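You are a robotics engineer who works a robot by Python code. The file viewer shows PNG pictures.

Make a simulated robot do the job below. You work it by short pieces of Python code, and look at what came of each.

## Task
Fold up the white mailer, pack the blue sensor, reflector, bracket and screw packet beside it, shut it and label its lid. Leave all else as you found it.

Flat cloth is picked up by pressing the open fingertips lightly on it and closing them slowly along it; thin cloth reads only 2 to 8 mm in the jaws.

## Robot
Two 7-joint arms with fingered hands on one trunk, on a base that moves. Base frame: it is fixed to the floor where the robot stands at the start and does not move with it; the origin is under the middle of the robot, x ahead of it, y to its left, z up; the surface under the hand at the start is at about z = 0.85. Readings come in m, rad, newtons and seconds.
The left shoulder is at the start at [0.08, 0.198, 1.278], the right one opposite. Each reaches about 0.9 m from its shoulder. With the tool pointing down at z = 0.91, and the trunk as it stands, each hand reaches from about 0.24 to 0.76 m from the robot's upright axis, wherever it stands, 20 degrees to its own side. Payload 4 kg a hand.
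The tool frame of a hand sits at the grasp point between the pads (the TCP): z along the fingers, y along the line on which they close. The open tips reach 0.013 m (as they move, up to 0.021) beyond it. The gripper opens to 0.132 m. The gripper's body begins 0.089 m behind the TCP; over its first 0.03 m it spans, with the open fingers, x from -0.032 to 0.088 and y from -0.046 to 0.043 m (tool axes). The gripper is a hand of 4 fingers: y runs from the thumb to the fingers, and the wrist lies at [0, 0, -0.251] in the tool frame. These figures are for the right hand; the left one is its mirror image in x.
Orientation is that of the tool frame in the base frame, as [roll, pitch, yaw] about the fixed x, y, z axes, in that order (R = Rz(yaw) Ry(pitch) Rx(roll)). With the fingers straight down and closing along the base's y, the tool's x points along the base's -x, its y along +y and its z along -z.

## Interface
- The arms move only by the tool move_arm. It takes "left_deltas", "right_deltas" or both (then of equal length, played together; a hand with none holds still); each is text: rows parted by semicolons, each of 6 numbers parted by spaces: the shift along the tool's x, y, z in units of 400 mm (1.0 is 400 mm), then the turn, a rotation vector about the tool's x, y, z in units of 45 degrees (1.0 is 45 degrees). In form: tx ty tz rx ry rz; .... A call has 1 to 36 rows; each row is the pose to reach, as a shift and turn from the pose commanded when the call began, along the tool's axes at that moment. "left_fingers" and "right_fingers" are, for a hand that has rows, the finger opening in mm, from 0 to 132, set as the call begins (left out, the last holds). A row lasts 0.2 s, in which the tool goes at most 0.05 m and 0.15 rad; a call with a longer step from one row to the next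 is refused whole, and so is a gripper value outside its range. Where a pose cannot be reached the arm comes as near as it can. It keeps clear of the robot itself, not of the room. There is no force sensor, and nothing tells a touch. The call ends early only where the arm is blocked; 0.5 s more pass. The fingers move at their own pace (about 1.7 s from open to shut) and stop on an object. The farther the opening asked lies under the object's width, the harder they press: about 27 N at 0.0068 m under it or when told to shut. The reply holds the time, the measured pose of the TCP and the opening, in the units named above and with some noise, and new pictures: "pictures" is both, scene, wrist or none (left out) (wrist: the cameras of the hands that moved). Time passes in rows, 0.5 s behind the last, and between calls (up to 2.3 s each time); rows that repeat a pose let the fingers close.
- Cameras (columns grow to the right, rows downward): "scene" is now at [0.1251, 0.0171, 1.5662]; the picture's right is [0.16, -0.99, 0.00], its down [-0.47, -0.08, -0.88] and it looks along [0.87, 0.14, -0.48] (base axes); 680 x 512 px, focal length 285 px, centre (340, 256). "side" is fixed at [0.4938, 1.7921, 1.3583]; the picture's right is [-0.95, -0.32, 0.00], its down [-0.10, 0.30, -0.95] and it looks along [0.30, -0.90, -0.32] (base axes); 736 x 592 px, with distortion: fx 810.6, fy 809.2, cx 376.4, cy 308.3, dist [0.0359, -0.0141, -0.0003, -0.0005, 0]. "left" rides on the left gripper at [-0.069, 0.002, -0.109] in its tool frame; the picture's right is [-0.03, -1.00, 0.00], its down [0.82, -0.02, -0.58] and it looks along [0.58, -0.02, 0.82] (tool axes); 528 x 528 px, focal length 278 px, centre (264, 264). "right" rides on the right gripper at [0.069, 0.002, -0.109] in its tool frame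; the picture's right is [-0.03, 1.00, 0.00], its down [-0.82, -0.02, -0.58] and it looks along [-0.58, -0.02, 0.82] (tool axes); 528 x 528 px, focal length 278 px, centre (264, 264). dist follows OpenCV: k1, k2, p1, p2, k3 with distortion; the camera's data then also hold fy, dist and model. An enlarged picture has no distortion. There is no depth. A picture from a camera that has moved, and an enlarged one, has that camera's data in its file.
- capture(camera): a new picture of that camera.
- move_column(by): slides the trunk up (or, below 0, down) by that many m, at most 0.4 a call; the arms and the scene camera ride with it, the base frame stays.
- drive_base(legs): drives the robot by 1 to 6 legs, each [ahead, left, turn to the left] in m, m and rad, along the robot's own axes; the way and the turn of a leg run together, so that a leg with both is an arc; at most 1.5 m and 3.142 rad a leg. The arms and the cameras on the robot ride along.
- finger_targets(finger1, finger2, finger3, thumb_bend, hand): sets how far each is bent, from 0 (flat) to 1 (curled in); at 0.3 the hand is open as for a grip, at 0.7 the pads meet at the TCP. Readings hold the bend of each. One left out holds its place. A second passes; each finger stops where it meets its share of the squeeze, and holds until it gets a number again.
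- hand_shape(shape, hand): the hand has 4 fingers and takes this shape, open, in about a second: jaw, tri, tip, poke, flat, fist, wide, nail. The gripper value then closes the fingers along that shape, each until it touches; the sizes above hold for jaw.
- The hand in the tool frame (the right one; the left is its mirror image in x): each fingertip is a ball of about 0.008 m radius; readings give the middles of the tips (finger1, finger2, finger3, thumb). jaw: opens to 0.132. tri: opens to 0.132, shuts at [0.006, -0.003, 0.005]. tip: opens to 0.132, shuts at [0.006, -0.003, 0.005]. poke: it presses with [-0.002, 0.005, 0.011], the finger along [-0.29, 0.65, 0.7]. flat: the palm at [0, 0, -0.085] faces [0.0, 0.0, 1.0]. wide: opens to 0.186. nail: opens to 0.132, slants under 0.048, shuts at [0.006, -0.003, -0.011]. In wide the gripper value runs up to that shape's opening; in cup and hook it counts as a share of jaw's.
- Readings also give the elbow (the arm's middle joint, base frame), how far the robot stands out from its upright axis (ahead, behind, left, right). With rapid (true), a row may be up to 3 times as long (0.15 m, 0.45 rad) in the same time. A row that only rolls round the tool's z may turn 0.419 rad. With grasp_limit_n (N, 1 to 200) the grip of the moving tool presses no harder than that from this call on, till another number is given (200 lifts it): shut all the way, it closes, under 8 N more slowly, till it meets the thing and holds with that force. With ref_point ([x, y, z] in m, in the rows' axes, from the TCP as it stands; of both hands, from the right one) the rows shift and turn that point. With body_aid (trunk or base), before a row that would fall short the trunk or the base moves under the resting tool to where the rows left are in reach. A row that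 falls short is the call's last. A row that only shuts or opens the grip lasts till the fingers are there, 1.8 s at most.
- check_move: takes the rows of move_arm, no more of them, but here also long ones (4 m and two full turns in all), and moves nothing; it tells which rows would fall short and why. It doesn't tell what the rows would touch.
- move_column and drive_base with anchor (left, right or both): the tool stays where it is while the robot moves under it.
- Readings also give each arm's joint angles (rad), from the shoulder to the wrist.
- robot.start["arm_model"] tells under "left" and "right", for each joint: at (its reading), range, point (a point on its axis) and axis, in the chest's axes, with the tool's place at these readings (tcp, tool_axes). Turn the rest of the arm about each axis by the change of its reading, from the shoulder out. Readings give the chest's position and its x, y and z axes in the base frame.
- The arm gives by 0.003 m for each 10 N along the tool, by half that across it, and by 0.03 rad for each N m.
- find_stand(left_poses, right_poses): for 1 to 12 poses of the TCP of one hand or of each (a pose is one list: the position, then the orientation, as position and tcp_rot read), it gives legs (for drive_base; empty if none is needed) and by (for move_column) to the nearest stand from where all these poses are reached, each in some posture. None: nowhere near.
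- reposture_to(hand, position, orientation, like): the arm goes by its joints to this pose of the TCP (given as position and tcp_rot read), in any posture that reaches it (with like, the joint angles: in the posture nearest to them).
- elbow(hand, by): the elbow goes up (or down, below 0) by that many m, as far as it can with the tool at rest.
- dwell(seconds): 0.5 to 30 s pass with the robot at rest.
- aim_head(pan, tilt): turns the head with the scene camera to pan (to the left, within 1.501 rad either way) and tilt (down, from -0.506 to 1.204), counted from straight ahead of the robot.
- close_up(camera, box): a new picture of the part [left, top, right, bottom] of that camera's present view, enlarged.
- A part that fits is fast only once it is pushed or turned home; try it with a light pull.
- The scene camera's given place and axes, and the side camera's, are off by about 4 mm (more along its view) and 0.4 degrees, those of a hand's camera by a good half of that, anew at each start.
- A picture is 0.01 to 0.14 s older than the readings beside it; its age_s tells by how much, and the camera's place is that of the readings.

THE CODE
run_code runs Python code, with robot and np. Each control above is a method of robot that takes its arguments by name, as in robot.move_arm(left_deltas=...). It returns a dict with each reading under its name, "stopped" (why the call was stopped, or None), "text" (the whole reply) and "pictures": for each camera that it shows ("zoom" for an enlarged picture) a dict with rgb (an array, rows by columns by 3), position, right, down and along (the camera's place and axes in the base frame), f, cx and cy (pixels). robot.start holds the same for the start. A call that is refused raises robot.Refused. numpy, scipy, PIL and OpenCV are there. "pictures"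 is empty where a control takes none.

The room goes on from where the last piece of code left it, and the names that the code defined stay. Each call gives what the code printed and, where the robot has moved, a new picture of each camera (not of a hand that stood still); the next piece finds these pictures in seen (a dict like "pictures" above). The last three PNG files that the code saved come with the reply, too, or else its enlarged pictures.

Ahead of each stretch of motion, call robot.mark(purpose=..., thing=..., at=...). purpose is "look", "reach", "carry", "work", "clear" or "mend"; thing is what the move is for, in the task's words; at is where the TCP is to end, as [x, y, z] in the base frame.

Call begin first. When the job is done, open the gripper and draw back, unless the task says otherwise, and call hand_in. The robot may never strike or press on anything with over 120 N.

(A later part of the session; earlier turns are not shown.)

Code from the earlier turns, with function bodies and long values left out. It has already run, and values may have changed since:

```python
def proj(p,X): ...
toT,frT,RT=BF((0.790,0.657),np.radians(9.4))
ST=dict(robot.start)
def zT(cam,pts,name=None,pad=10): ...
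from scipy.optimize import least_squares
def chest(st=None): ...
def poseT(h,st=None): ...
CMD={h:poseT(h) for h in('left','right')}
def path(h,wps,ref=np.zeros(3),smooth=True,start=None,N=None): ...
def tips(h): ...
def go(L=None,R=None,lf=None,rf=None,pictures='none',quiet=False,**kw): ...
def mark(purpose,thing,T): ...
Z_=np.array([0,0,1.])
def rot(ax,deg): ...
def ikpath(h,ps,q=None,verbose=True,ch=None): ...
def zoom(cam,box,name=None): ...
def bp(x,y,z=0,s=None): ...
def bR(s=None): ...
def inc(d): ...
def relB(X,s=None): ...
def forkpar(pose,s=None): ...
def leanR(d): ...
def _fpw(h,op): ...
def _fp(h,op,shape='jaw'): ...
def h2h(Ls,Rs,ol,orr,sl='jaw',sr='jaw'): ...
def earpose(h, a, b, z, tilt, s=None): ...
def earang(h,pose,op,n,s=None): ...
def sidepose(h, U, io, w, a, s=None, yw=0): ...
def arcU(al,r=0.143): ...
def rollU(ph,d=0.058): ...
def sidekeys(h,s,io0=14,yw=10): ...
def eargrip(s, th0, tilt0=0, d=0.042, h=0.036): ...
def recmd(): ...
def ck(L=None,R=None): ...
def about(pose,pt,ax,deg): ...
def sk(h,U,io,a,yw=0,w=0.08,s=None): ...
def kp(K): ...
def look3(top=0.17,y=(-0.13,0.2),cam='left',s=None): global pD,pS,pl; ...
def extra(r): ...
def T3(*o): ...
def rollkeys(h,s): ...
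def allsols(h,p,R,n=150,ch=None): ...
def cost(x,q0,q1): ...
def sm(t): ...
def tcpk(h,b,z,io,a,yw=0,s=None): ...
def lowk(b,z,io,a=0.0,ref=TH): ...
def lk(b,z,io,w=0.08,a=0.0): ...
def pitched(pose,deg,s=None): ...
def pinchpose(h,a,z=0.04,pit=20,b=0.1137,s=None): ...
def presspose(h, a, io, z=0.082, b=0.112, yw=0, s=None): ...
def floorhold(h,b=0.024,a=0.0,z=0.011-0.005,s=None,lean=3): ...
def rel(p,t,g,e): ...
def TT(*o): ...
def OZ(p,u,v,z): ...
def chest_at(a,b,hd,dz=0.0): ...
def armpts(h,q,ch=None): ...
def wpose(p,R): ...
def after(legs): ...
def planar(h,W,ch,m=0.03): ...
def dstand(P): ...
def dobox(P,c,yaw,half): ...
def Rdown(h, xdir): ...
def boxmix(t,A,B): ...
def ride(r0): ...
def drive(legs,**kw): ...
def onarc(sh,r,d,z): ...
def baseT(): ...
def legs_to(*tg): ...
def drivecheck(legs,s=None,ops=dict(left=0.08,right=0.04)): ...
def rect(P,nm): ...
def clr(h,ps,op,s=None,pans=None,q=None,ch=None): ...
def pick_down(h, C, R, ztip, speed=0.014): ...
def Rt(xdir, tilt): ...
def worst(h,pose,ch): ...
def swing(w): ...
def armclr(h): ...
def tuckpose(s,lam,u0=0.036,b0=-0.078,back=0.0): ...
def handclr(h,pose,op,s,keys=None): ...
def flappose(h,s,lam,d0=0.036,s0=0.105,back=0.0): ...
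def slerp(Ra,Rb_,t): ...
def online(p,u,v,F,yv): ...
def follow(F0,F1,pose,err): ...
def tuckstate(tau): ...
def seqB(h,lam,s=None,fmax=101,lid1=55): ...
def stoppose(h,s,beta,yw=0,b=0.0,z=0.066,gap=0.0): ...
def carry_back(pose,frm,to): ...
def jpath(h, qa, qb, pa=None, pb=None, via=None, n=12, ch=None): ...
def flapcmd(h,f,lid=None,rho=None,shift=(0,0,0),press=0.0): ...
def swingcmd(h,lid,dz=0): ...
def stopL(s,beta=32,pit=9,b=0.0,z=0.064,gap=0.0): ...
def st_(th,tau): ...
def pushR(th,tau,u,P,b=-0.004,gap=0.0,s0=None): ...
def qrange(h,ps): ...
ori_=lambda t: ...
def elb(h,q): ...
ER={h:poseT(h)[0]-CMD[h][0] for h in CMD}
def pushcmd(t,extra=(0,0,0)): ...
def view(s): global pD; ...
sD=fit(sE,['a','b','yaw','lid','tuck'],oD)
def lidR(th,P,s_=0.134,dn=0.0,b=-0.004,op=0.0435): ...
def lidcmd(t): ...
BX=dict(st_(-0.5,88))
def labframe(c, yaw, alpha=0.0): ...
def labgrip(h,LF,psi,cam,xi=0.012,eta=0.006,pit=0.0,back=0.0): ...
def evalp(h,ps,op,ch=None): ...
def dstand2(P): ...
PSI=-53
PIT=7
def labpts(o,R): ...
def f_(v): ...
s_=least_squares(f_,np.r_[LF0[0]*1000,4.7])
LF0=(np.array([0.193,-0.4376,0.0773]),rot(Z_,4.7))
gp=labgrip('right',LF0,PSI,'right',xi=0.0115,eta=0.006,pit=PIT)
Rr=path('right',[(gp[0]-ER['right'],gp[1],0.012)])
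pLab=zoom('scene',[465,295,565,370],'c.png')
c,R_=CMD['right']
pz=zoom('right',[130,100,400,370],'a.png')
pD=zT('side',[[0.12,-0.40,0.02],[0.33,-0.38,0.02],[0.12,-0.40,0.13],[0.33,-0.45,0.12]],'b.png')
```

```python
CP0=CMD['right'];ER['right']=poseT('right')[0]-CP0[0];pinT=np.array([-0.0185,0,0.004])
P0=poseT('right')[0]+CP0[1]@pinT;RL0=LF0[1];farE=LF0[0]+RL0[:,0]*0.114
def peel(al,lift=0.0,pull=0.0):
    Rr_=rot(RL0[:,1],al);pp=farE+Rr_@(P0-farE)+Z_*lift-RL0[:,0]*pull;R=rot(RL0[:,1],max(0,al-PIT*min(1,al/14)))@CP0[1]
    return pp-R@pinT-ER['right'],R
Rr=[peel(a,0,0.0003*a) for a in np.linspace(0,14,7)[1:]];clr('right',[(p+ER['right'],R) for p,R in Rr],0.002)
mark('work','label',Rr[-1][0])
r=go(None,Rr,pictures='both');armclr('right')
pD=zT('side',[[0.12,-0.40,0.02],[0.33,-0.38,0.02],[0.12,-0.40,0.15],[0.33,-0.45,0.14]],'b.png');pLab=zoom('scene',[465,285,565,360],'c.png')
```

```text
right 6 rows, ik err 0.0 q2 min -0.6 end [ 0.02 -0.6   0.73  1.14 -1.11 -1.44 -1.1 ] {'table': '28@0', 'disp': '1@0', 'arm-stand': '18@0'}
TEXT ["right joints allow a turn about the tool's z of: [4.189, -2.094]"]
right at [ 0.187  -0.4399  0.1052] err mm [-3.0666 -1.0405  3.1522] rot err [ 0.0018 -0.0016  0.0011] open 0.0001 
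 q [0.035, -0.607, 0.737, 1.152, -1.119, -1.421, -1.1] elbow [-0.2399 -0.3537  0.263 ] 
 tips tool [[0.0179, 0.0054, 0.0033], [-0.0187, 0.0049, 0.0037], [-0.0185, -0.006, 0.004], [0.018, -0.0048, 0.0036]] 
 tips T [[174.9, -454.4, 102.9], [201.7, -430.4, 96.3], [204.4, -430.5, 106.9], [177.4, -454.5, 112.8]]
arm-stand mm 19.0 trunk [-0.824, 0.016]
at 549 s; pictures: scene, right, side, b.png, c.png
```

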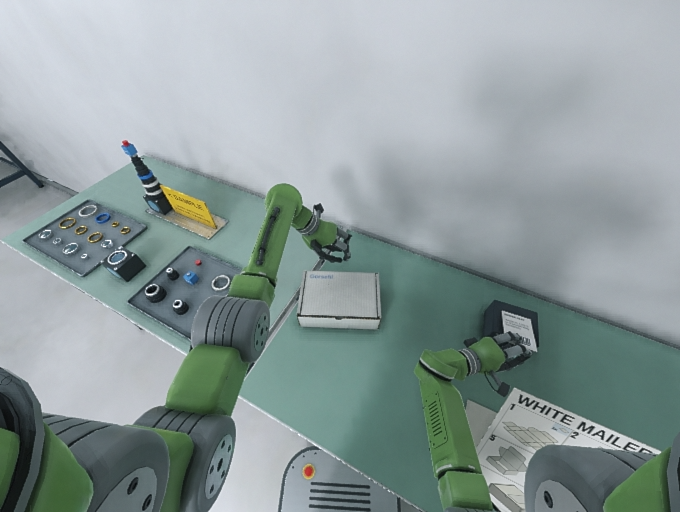

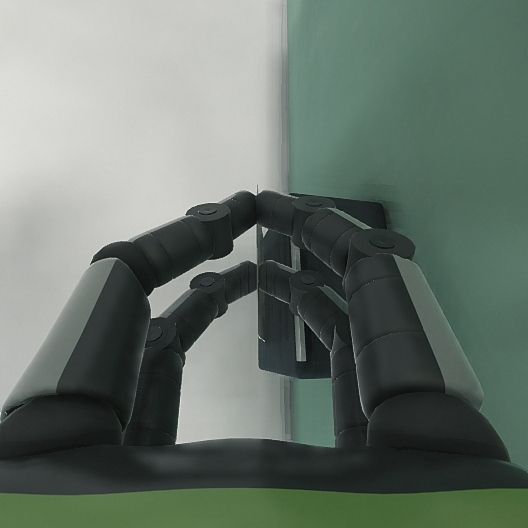

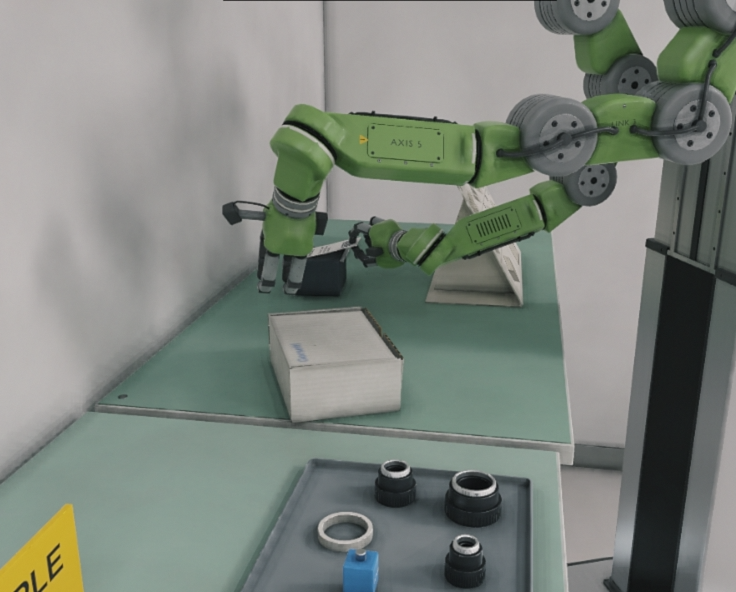

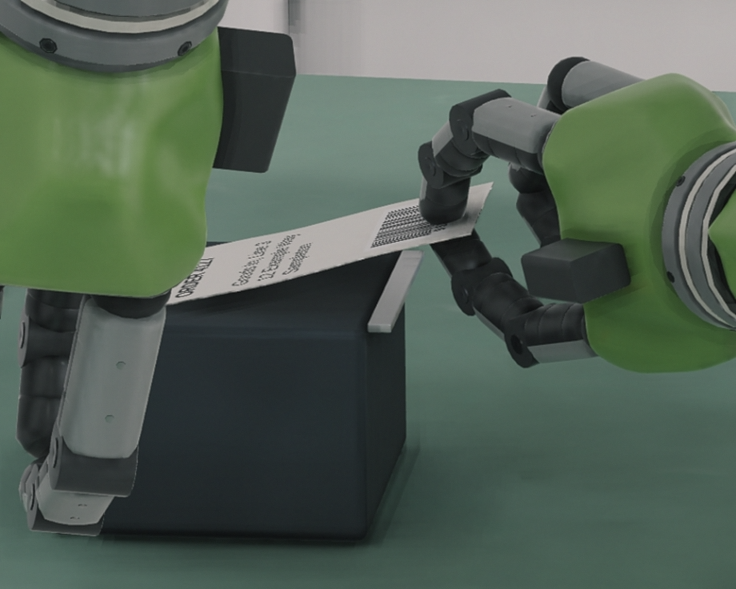

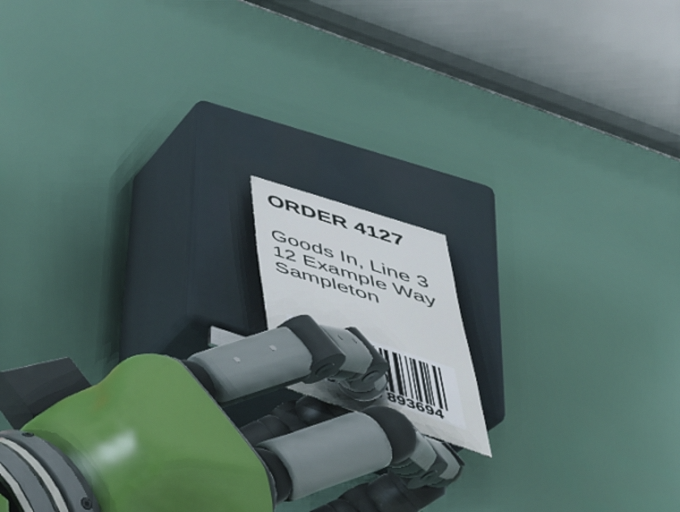

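```python
def arm2arm(Ql,Qr):
    out=[]
    for i in range(max(len(Ql),len(Qr))):
        A,ra=armpts('left',Ql[min(i,len(Ql)-1)][:7]);B,rb=armpts('right',Qr[min(i,len(Qr)-1)][:7]);out.append((np.linalg.norm(A[:,None]-B[None],axis=2)-ra[:,None]-rb[None]).min())
    print('arm to arm',round(min(out)*1000),'@',int(np.argmin(out)))
GR=dict(psi=PSI,xi=0.012,eta=0.006)
def lay(al,up=0.0,da=0.0,db=0.0,dyaw=0.0):
    LF=labframe(bp(0.0047+da,-0.027+db,0.0806+up),BX['yaw']+dyaw,al);return labgrip('right',LF,GR['psi'],'right',xi=GR['xi'],eta=GR['eta'])
hv=lay(28,0.022);c,R_=CMD['right']
Rr=path('right',[(c+[-0.004,0.008,0.035],slerp(R_,hv[1],0.15),0.02),((0.14,-0.27,0.178),slerp(R_,hv[1],0.55),0.04),((0.105,-0.08,0.178),slerp(R_,hv[1],0.9),0.04),(hv[0]-[-0.003,0,0.003],hv[1],0.025)])
QR=clr('right',Rr,0.002);h2h([CMD['left']],Rr,0.004,0.002);arm2arm([ST['left_joint angles']],QR)
Q2=clr('right',[lay(28),lay(24)],0.002,q=QR[-1,:7]);print(worst('right',lay(28),chest()),worst('right',lay(24),chest()));ck(None,Rr+[lay(28),lay(24)])
```

```text
right 15 rows, ik err 0.0002 q2 min -0.77 end [-0.92  0.34  0.52  0.51 -0.37 -2.31 -0.83] {'disp': '24@0', 'arm-stand': '23@0', 'front': '32@14', 'lid': '30@14', 'tuck': '32@14'}
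hand to hand 68 @ 14
arm to arm 21 @ 12
right 2 rows, ik err 0.0001 q2 min 0.39 end [-0.94  0.41  0.4   0.44 -0.4  -2.27 -0.69] {'front': '4@1', 'lid': '3@1', 'tuck': '4@1'}
174..183(0.612) 176..179(0.618)
17 rows: every row is in reach
at 549 s; pictures: scene, side
```

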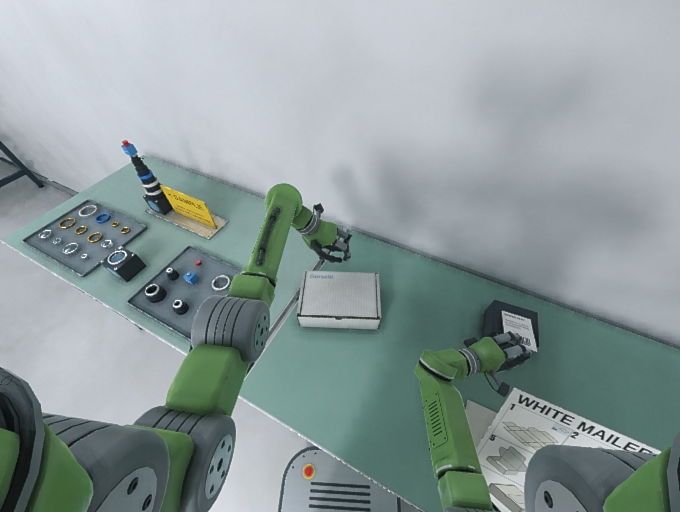

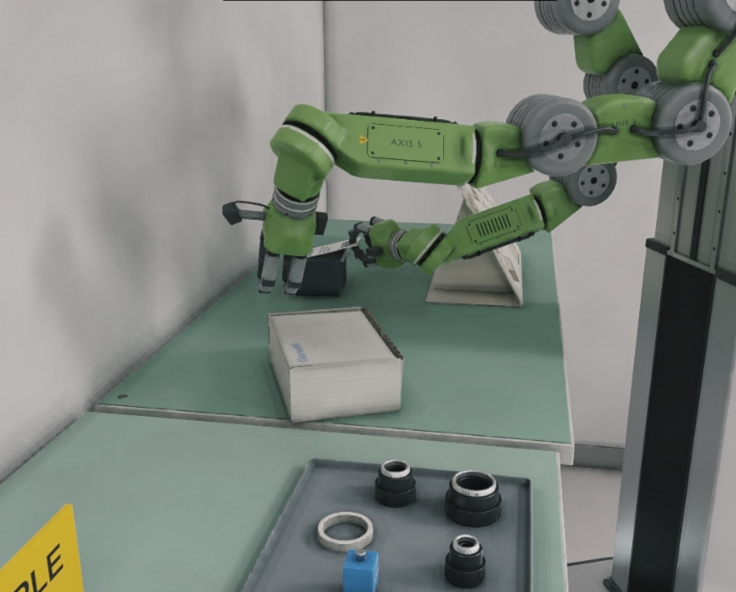

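```python
def pinL(a,b,z,beta=40,pit=9):
    p,R=stoppose('left',BX,beta);R=rot(bR(BX)[:,1],-pit)@R;return bp(a,b,z)-R@[0.018,0.010,0.005],R
hv=lay(26,0.014)
Rr=path('right',[(c+[-0.004,0.008,0.033],slerp(R_,hv[1],0.15),0.02),((0.14,-0.27,0.168),slerp(R_,hv[1],0.55),0.04),((0.105,-0.08,0.162),slerp(R_,hv[1],0.9),0.04),(hv[0]-[-0.003,0,0.003],hv[1],0.025)])
QR=clr('right',Rr,0.002)
for beta,pit,z in[(32,9,0.16),(40,0,0.16),(45,0,0.16),(45,-5,0.17),(50,0,0.17)]:
    L=path('left',[(*pinL(0.07,-0.02,z,beta,pit),0.02)]);QL=ikpath('left',L,verbose=False);print(beta,pit,z,QL[-1].round(2),worst('left',L[-1],chest()),end=' ');arm2arm(QL[-1:],QR)
    L2=path('left',[(*pinL(0.055,-0.027,0.091,beta,pit),0.02)],start=L[-1]);QL2=ikpath('left',L2,q=QL[-1,:7],verbose=False);print('    pin',QL2[-1].round(2),worst('left',L2[-1],chest()),handclr('left',L2[-1],0.004,BX),end=' ');arm2arm(QL2[-1:],ikpath('right',[lay(26)],q=QR[-1,:7],verbose=False))
```

```text
right 15 rows, ik err 0.0001 q2 min -0.75 end [-0.93  0.37  0.46  0.48 -0.39 -2.29 -0.77] {'disp': '23@0', 'arm-stand': '23@0', 'front': '19@14', 'lid': '18@14', 'tuck': '19@14'}
32 9 0.16 [-0.12  0.33  0.96  0.36  1.08 -1.74  2.17  0.  ] 394..416(0.563) arm to arm 45 @ 11
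    pin [-0.14  0.29  0.84  0.39  1.02 -1.58  2.04  0.  ] 389..407(0.576) {'back': 12, 'lid': 3} arm to arm 21 @ 0
40 0 0.16 [-0.06  0.57  0.75  0.19  1.26 -1.8   2.14  0.  ] 413..435(0.600) arm to arm 67 @ 12
    pin [-0.07  0.56  0.59  0.23  1.21 -1.65  2.    0.  ] 407..423(0.614) {'back': 8, 'lid': 3} arm to arm 38 @ 0
45 0 0.16 [-0.03  0.58  0.71  0.18  1.35 -1.79  2.08  0.  ] 422..440(0.604) arm to arm 61 @ 13
    pin [-0.04  0.59  0.53  0.22  1.3  -1.65  1.93  0.  ] 417..430(0.619) {'back': 8, 'lid': 3} arm to arm 31 @ 0
45 -5 0.17 [-0.03  0.73  0.6   0.11  1.37 -1.84  2.14  0.  ] 426..446(0.617) arm to arm 82 @ 14
    pin [-0.04  0.79  0.31  0.18  1.31 -1.68  1.96  0.  ] 423..438(0.635) {'back': 5, 'lid': 3} arm to arm 49 @ 0
50 0 0.17 [-0.    0.59  0.69  0.17  1.45 -1.81  2.05  0.  ] 429..447(0.606) arm to arm 59 @ 14
    pin [-0.01  0.64  0.44  0.21  1.39 -1.65  1.86  0.  ] 424..437(0.626) {'back': 6, 'lid': 2} arm to arm 26 @ 0
at 549 s; pictures: none, as the robot has not moved
```

```python
BETA,PITL=38,-2
L=path('left',[(*pinL(0.072,-0.02,0.16,BETA,PITL),0.01)],N=8);QL=clr('left',L,0.004);arm2arm(QL,QR);h2h(L,Rr,0.004,0.002)
mark('carry','label',lay(26)[0])
r=go(L,Rr,pictures='both');armclr('right')
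pS=zoom('scene',[285,255,397,339],'a.png')
pD=zT('side',[bp(-0.14,0,0.2),bp(0.13,0.15,0.2),bp(-0.14,0.15,0.03),bp(0.13,0.15,0.03)],'b.png')
```

```text
left 8 rows, ik err 0.0001 q2 min 0.33 end [-0.07  0.65  0.68  0.17  1.24 -1.81  2.17] {}
arm to arm 77 @ 12
hand to hand 80 @ 14
TEXT ["left joints allow a turn about the tool's z of: [5.411, -0.873]", "right joints allow a turn about the tool's z of: [3.84, -2.269]"]
left at [0.234  0.0629 0.1709] err mm [-3.4117  0.4576  1.4377] rot err [-0.0022 -0.0008 -0.0008] open 0.004 
 q [-0.075, 0.578, 0.716, 0.274, 1.264, -1.876, 2.243] elbow [-0.1127  0.1067  0.4056] 
 tips tool [[-0.018, 0.0106, 0.005], [0.018, 0.0106, 0.0052], [0.018, -0.0092, 0.0057], [-0.0186, -0.0102, 0.0057]] 
 tips T [[248.2, 74.6, 159.8], [215.1, 60.5, 160.9], [221.7, 46.0, 172.7], [255.7, 59.6, 172.1]]
right at [0.114  0.0069 0.1477] err mm [-2.5274  0.3284  3.7653] rot err [-0.0057 -0.0016 -0.0021] open 0.0001 
 q [-0.932, 0.304, 0.557, 0.485, -0.375, -2.314, -0.773] elbow [-0.1585 -0.1425  0.3195] 
 tips tool [[0.0179, 0.0054, 0.0033], [-0.0187, 0.0049, 0.0037], [-0.0185, -0.006, 0.004], [0.018, -0.0048, 0.0036]] 
 tips T [[106.8, -10.7, 148.3], [123.0, 19.6, 135.7], [127.5, 21.2, 145.5], [111.1, -9.1, 157.5]]
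arm-stand mm 170.0 trunk [-0.824, 0.016]
at 553 s; pictures: scene, right, left, side, a.png, b.png
```

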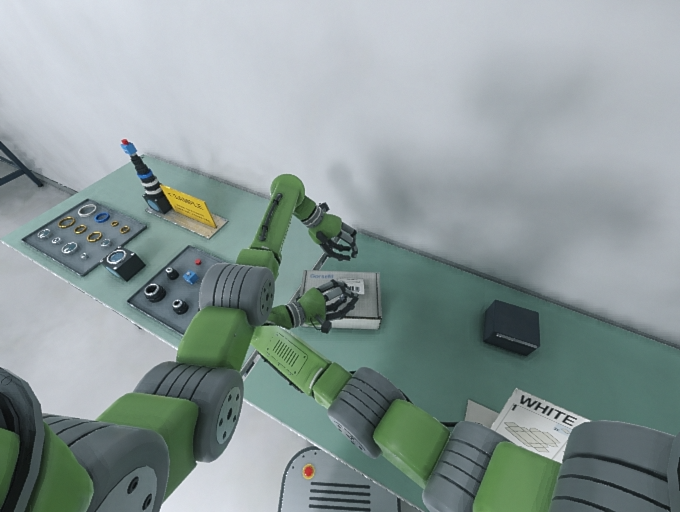

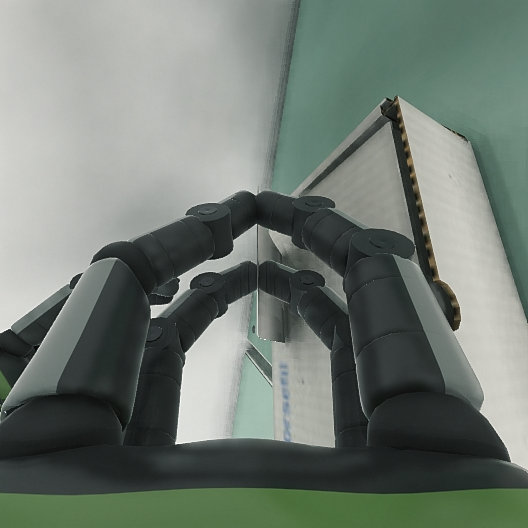

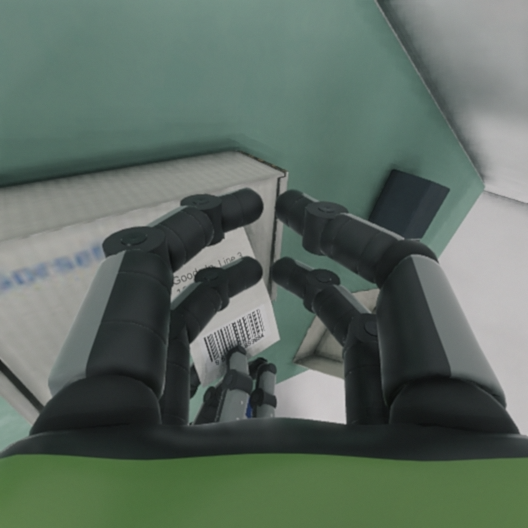

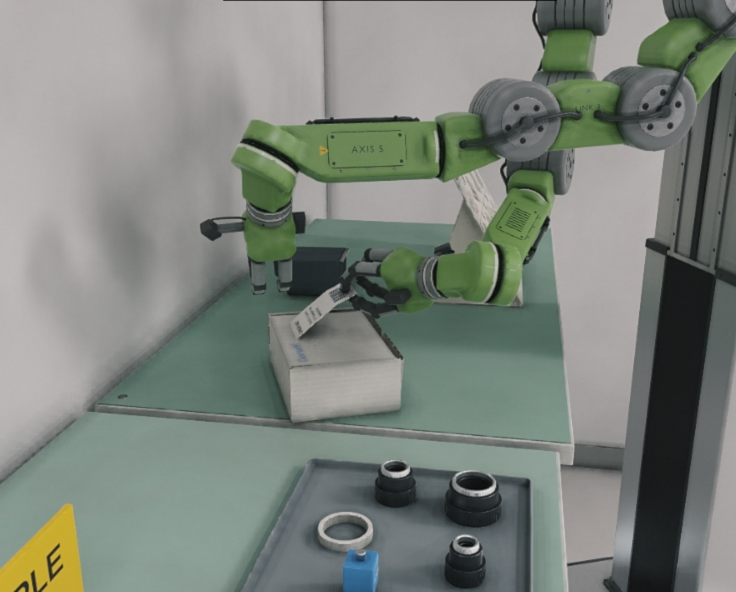

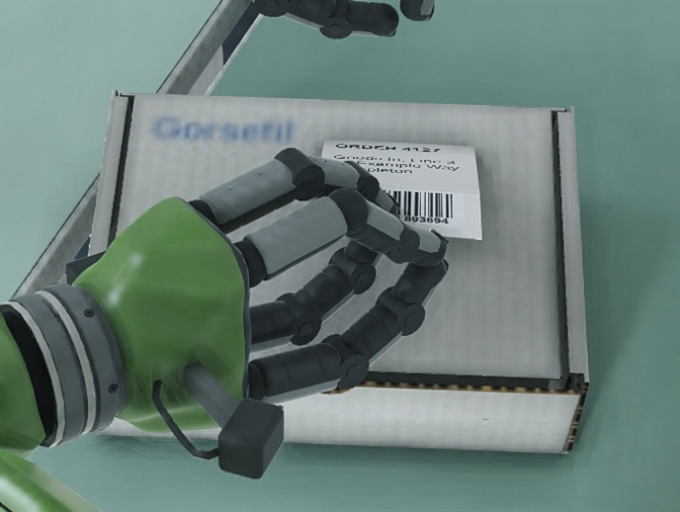

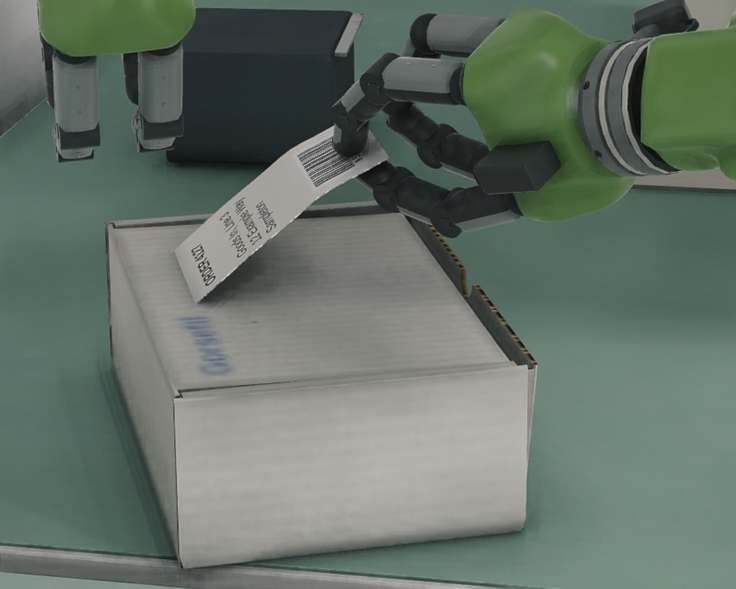

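```python
def lidframe(p,HL,HR,FR,z=0.080):
    a,b,c=[OZ(p,*uv,z) for uv in(HL,HR,FR)];ey=(a-b)/np.linalg.norm(a-b);ex=np.cross(ey,Z_);o=(a+b)/2-ex*0.1487/2
    print('lid width',np.linalg.norm(a-b).round(4),'depth',((b-c)@ex).round(4),'yaw',np.degrees(np.arctan2(ex[1],ex[0])).round(2),'centre',o.round(4));return lambda X:np.array([(X-o)@ex,(X-o)@ey,X[2]]).round(4)
fS=lidframe(pS,(134,95),(552,109),(560,379))
for z in(0.081,0.085):print(z,[fS(OZ(pS,*uv,z)) for uv in[(323,141),(475,147)]])
print('side',[relB(OZ(pD,*uv,0.081),sD).round(4) for uv in[(197,303),(176,252),(180,393),(112,229)]])
print('tri',[relB(TT((pS,*a),(pD,*b))).round(4) for a,b in[((323,141),(197,303)),((475,147),(176,252)),((134,95),(180,390)),((552,109),(113,229)),((482,240),(363,124))]])
pD2=zT('side',[bp(-0.05,0.02,0.07),bp(0.08,0.02,0.07),bp(-0.05,-0.07,0.16),bp(0.08,-0.07,0.16)],'c.png')
```

```text
lid width 0.2165 depth 0.152 yaw 23.66 centre [0.1428 0.0503 0.08  ]
0.081 [array([0.049 , 0.0089, 0.081 ]), array([ 0.0485, -0.0682,  0.081 ])]
0.085 [array([0.0464, 0.0088, 0.085 ]), array([ 0.0459, -0.0679,  0.085 ])]
side [array([0.0508, 0.0109, 0.081 ]), array([ 0.0503, -0.0617,  0.081 ]), array([0.0739, 0.1164, 0.081 ]), array([ 0.0768, -0.1036,  0.081 ])]
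tri [array([0.0488, 0.0104, 0.0796]), array([ 0.0488, -0.0666,  0.0787]), array([0.0717, 0.1104, 0.0791]), array([ 0.0747, -0.1065,  0.0791]), array([-0.044 , -0.0652,  0.1396])]
at 553 s; pictures: c.png
```

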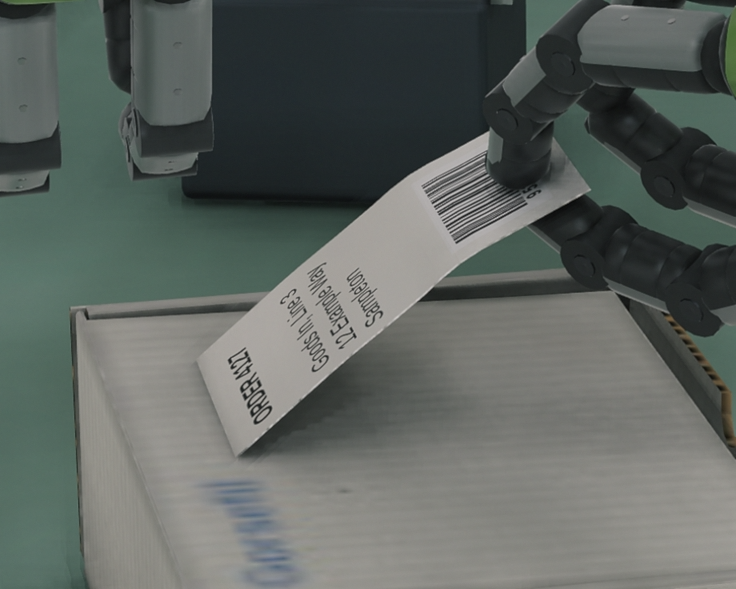

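```python
c,R_=CMD['right'];aA=bR(BX)[:,0];bB=bR(BX)[:,1]
Rr=path('right',[(c-Z_*0.010+aA*0.0003+bB*0.002,R_,0.003)])
mark('carry','label',Rr[-1][0])
r=go(None,Rr,pictures='both')
pS=zoom('scene',[285,255,397,339],'a.png')
pD2=zT('side',[bp(-0.1,0.02,0.07),bp(0.08,0.02,0.07),bp(-0.1,-0.07,0.16),bp(0.08,-0.07,0.16)],'c.png')
```

```text
TEXT ["right joints allow a turn about the tool's z of: [3.665, -2.269]"]
right at [0.1128 0.0078 0.1368] err mm [-3.1903 -0.7269  2.8653] rot err [-0.0057 -0.0016 -0.0021] open 0.0001 
 q [-0.935, 0.349, 0.503, 0.447, -0.379, -2.292, -0.744] elbow [-0.159  -0.1392  0.3242] 
 tips tool [[0.0179, 0.0054, 0.0033], [-0.0187, 0.0049, 0.0037], [-0.0185, -0.006, 0.004], [0.018, -0.0048, 0.0036]] 
 tips T [[105.6, -9.8, 137.4], [121.8, 20.5, 124.8], [126.4, 22.1, 134.6], [109.9, -8.2, 146.6]]
at 555 s; pictures: scene, right, side, a.png, c.png
```

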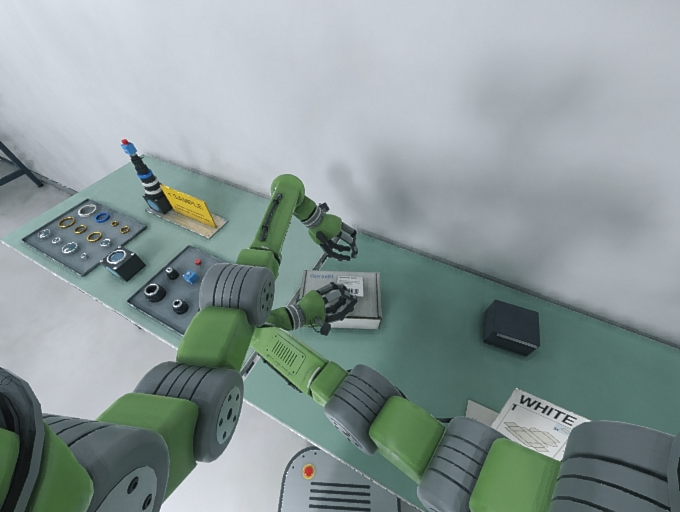

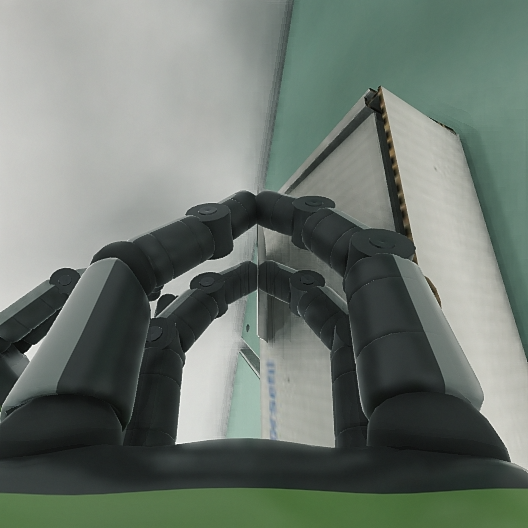

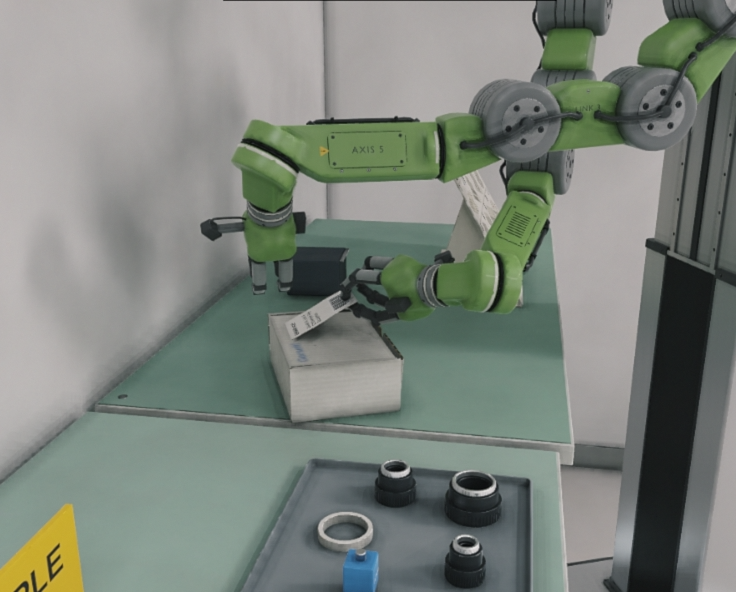

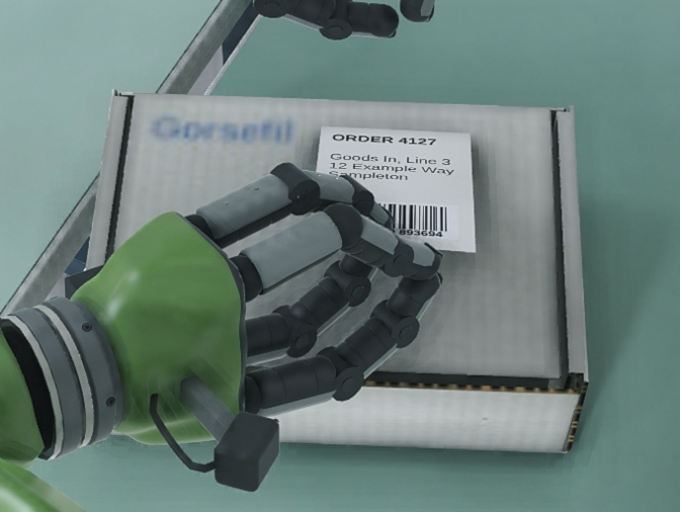

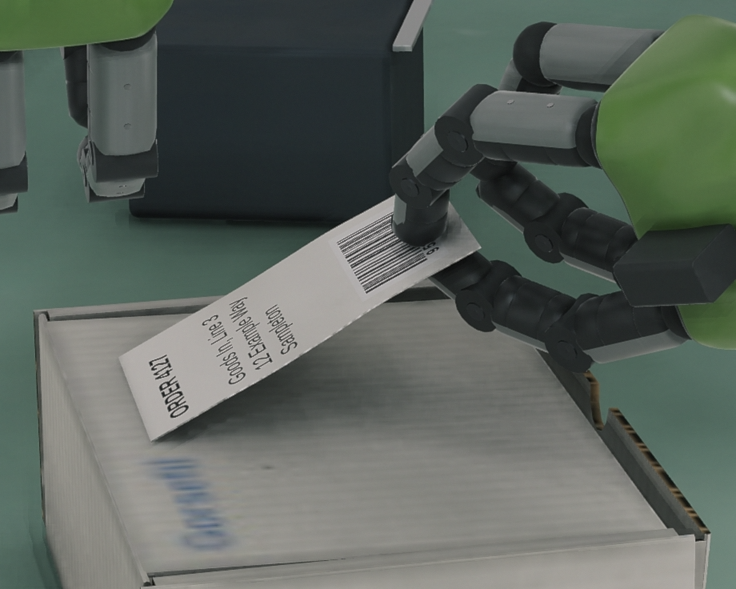

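```python
print([fS(OZ(pS,*uv,0.0805)) for uv in[(320,127),(471,133)]])
PITL=3;ER['left']=poseT('left')[0]-CMD['left'][0]
pp=pinL(0.0465,-0.027,0.104,BETA,PITL)
L=path('left',[(pp[0]-ER['left'],pp[1],0.02)]);QL=clr('left',L,0.004);arm2arm(QL,[ST['right_joint angles']]);h2h(L,[CMD['right']],0.004,0.012)
QL2=ikpath('left',[pinL(0.0465,-0.027,0.087,BETA,PITL)],q=QL[-1,:7],verbose=False);arm2arm(QL2,[ST['right_joint angles']])
mark('work','label',pinL(0.0465,-0.027,0.087,BETA,PITL)[0])
r=go(L,pictures='both');print(relB(tips('left')).round(4).tolist())
pS=zoom('scene',[285,240,397,324],'a.png')
pD2=zT('side',[bp(-0.1,0.02,0.07),bp(0.11,0.02,0.07),bp(-0.1,-0.07,0.16),bp(0.11,-0.07,0.16)],'c.png')
```

```text
[array([0.0578, 0.0105, 0.0805]), array([ 0.0572, -0.0667,  0.0805])]
left 4 rows, ik err 0.0 q2 min 0.4 end [-0.09  0.4   0.71  0.4   1.19 -1.72  2.1 ] {'back': '18@3', 'lid': '14@3'}
arm to arm 21 @ 3
hand to hand 37 @ 3
arm to arm 12 @ 0
TEXT ["left joints allow a turn about the tool's z of: [4.363, -1.047]"]
left at [0.2164 0.0461 0.1156] err mm [-3.2287  0.374   1.7128] rot err [-0.0003  0.0024 -0.0029] open 0.004 
 q [-0.098, 0.367, 0.761, 0.401, 1.19, -1.73, 2.115] elbow [-0.1452  0.0912  0.3631] 
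 tips tool [[-0.018, 0.0106, 0.005], [0.018, 0.0106, 0.0052], [0.018, -0.0092, 0.0057], [-0.0186, -0.0102, 0.0057]] 
 tips T [[231.4, 58.1, 106.0], [198.3, 44.1, 104.1], [204.0, 29.2, 115.9], [238.0, 42.6, 118.3]]
[[0.0831, -0.0265, 0.106], [0.0472, -0.0265, 0.1041], [0.0465, -0.0424, 0.1159], [0.0831, -0.0433, 0.1183]]
at 556 s; pictures: scene, left, side, a.png, c.png
```

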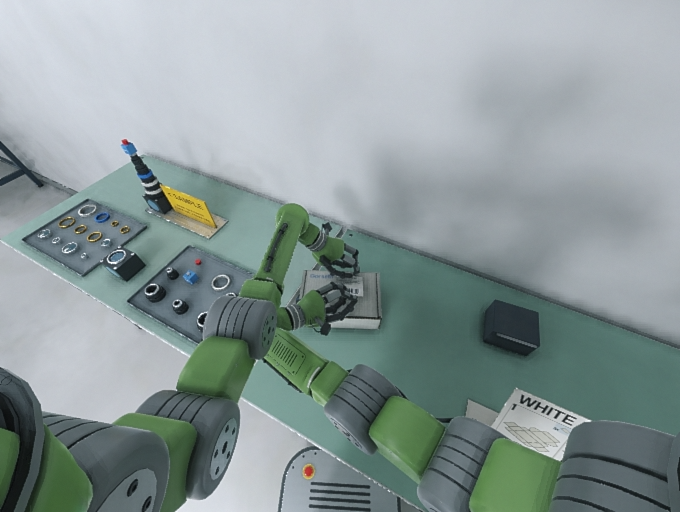

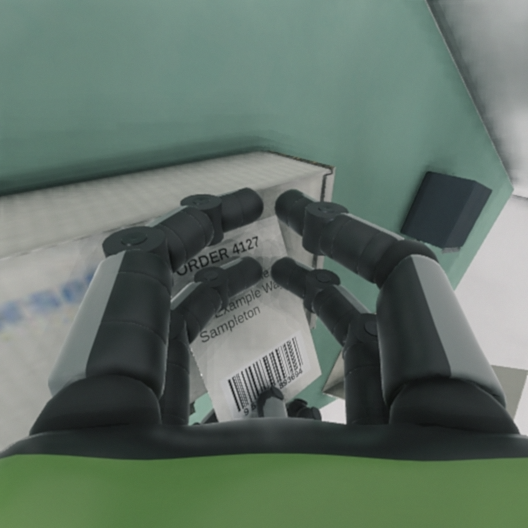

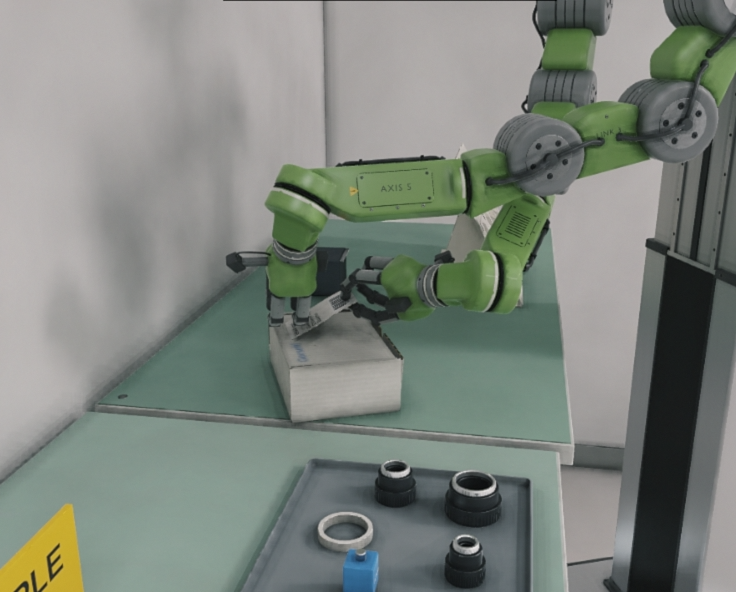

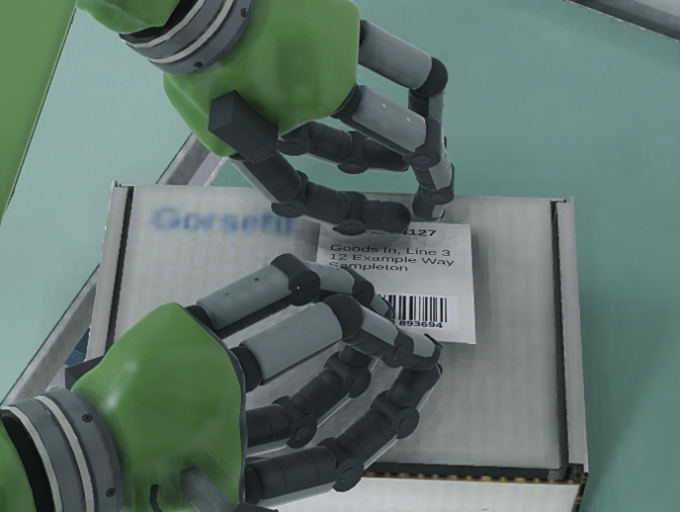

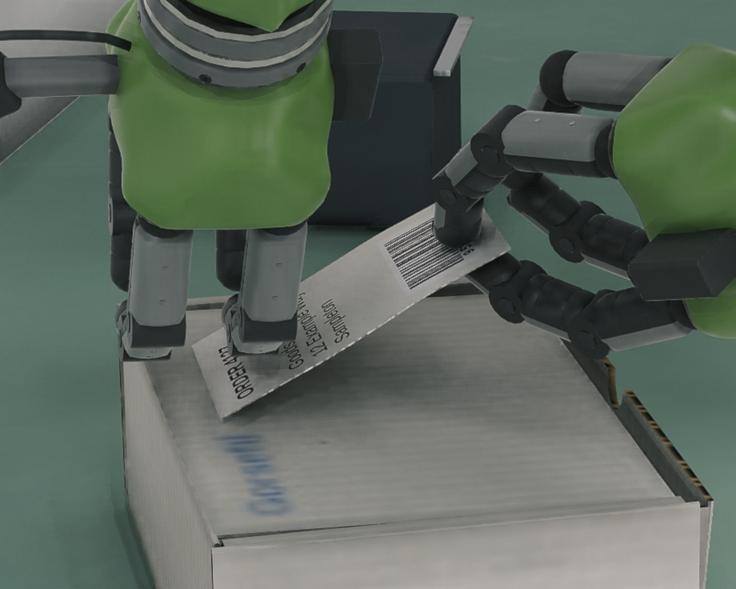

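```python
ER['left']=poseT('left')[0]-CMD['left'][0]
p1=pinL(0.0465,-0.03,0.096,36,0);p2=pinL(0.0465,-0.03,0.0845,35,-1)
L=path('left',[(p1[0]-ER['left'],p1[1],0.005),(p2[0]-ER['left'],p2[1],0.004)]);QL=ikpath('left',L,verbose=False);arm2arm(QL,[ST['right_joint angles']]);h2h(L,[CMD['right']],0.004,0.01)
print(handclr('left',p2,0.004,BX))
mark('work','label',p2[0])
r=go(L,[CMD['right']]*len(L),rf=9,pictures='both');print(relB(tips('left')).round(4).tolist())
pS=zoom('scene',[285,240,397,324],'a.png')
pD2=zT('side',[bp(-0.1,0.02,0.07),bp(0.11,0.02,0.07),bp(-0.1,-0.07,0.16),bp(0.11,-0.07,0.16)],'c.png')
```

```text
arm to arm 25 @ 0
hand to hand 38 @ 0
{'back': -3, 'lid': -4}
TEXT ["left joints allow a turn about the tool's z of: [5.236, -0.873]", "right joints allow a turn about the tool's z of: [3.665, -2.269]"]
left at [0.2169 0.0419 0.0964] err mm [-4.2767 -0.4315  4.0969] rot err [-0.0026  0.0017 -0.0059] open 0.0039 
 q [-0.12, 0.487, 0.648, 0.321, 1.138, -1.71, 2.129] elbow [-0.125   0.0919  0.3749] 
 tips tool [[-0.018, 0.0081, 0.0043], [0.0183, 0.0074, 0.0035], [0.018, -0.0092, 0.0057], [-0.0186, -0.0102, 0.0057]] 
 tips T [[231.7, 52.6, 87.9], [198.3, 38.6, 89.6], [204.4, 25.0, 97.4], [238.5, 38.4, 97.2]]
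right at [0.1127 0.0077 0.1368] err mm [-3.3053 -0.8092  2.8653] rot err [-0.0057 -0.0016 -0.0021] open 0.0089 
 q [-0.934, 0.351, 0.501, 0.447, -0.38, -2.29, -0.745] elbow [-0.1589 -0.1376  0.3209] 
 tips tool [[0.0175, 0.0118, 0.0055], [-0.017, 0.0136, 0.0061], [-0.0179, -0.0128, 0.0057], [0.0175, -0.012, 0.0051]] 
 tips T [[104.9, -11.8, 131.0], [119.4, 16.2, 117.0], [130.1, 21.8, 140.5], [114.1, -7.4, 152.5]]
[[0.0812, -0.0316, 0.0879], [0.045, -0.0315, 0.0896], [0.0453, -0.0464, 0.0974], [0.0819, -0.0474, 0.0972]]
at 558 s; pictures: scene, right, left, side, a.png, c.png
```

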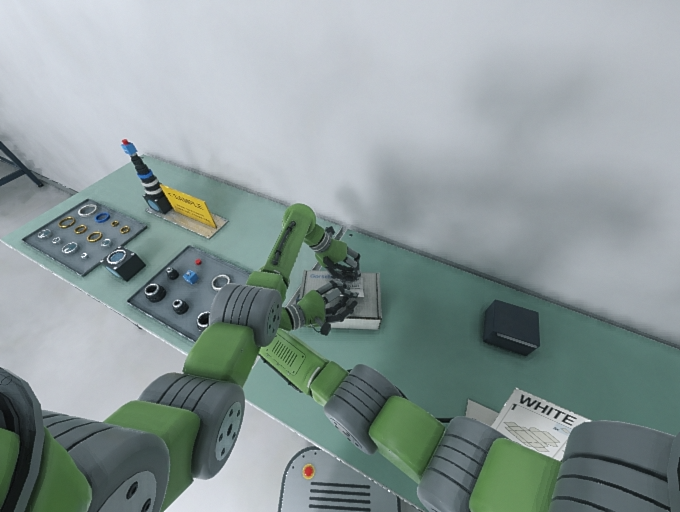

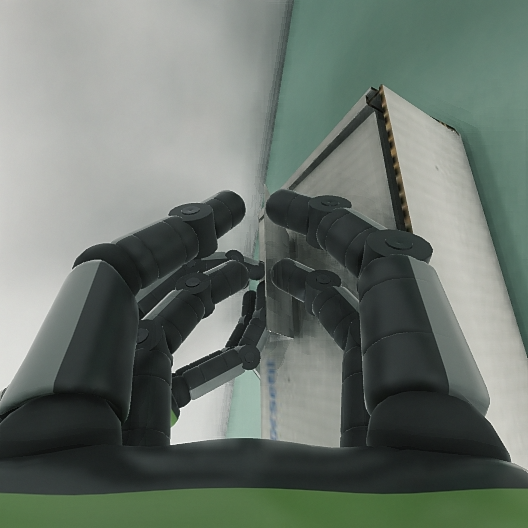

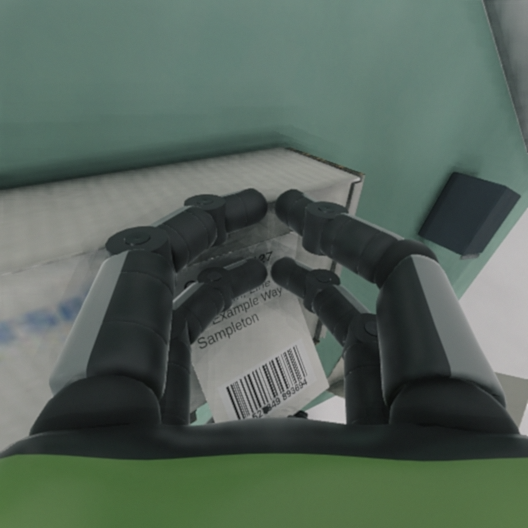

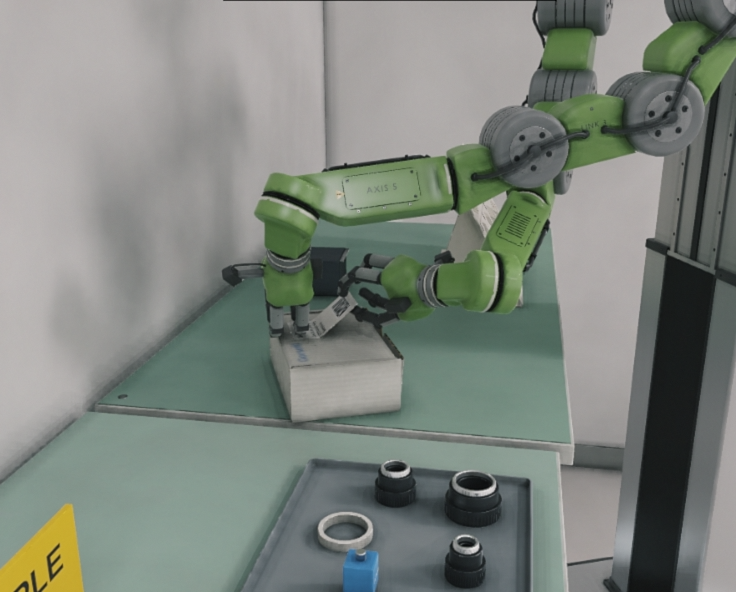

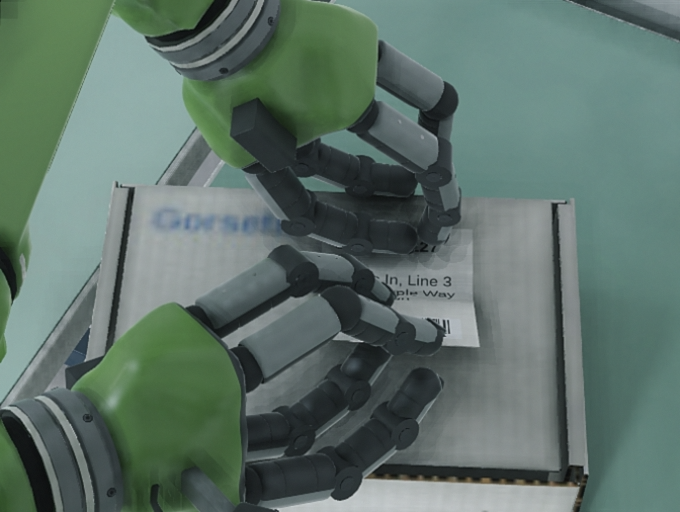

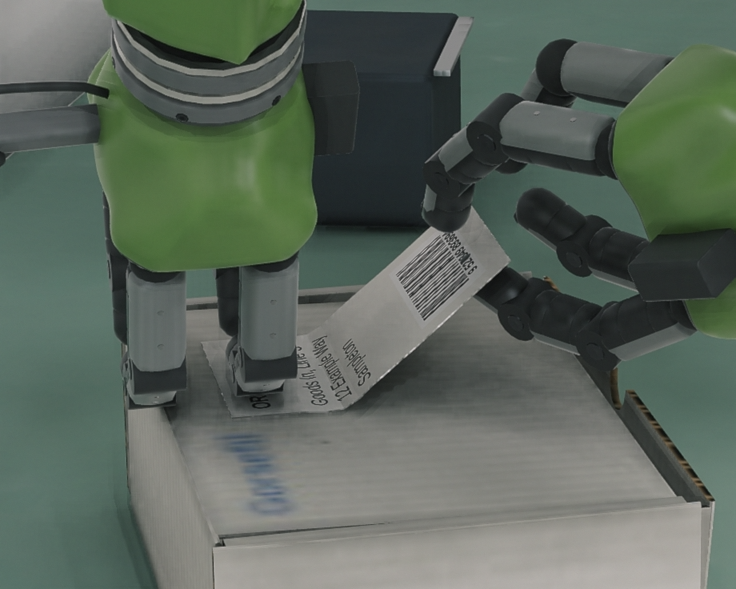

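```python
c,R_=CMD['right']
Rr=path('right',[(c-aA*0.016-Z_*0.001,R_,0.006),(c-aA*0.04+Z_*0.002-bB*0.004,R_,0.012),(c-aA*0.052+Z_*0.018-bB*0.05,R_,0.03),(bp(-0.085,-0.17,0.165),rot(Z_,5)@R_,0.04),(bp(-0.04,-0.27,0.17),rot(Z_,10)@R_,0.04)])
QR=clr('right',Rr,0.01);arm2arm([ST['left_joint angles']],QR)
mark('clear','label',Rr[-1][0])
r=go(None,Rr,pictures='both')
pS=zoom('scene',[285,250,397,334],'a.png')
pD2=zT('side',[bp(-0.1,0.02,0.07),bp(0.11,0.02,0.07),bp(-0.1,-0.07,0.16),bp(0.11,-0.07,0.16)],'c.png')
```

```text
right 12 rows, ik err 0.0002 q2 min -0.66 end [-0.44 -0.66  1.03  1.16 -0.88 -1.48 -1.56] {'front': '5@1', 'lid': '7@0', 'tuck': '8@0'}
arm to arm 30 @ 6
TEXT ["right joints allow a turn about the tool's z of: [4.712, -1.571]"]
right at [ 0.2127 -0.2182  0.1766] err mm [-0.5346 -4.0041  6.6   ] rot err [ 0.0012 -0.0017 -0.0057] open 0.0084 
 q [-0.44, -0.642, 0.962, 1.253, -0.859, -1.496, -1.592] elbow [-0.2126 -0.3506  0.2781] 
 tips tool [[0.0175, 0.0118, 0.0055], [-0.0178, 0.0126, 0.0054], [-0.0179, -0.0128, 0.0057], [0.0175, -0.012, 0.0051]] 
 tips T [[208.4, -238.7, 170.6], [217.9, -207.3, 157.6], [227.5, -201.3, 180.4], [216.8, -232.9, 192.2]]
at 562 s; pictures: scene, right, side, a.png, c.png
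```

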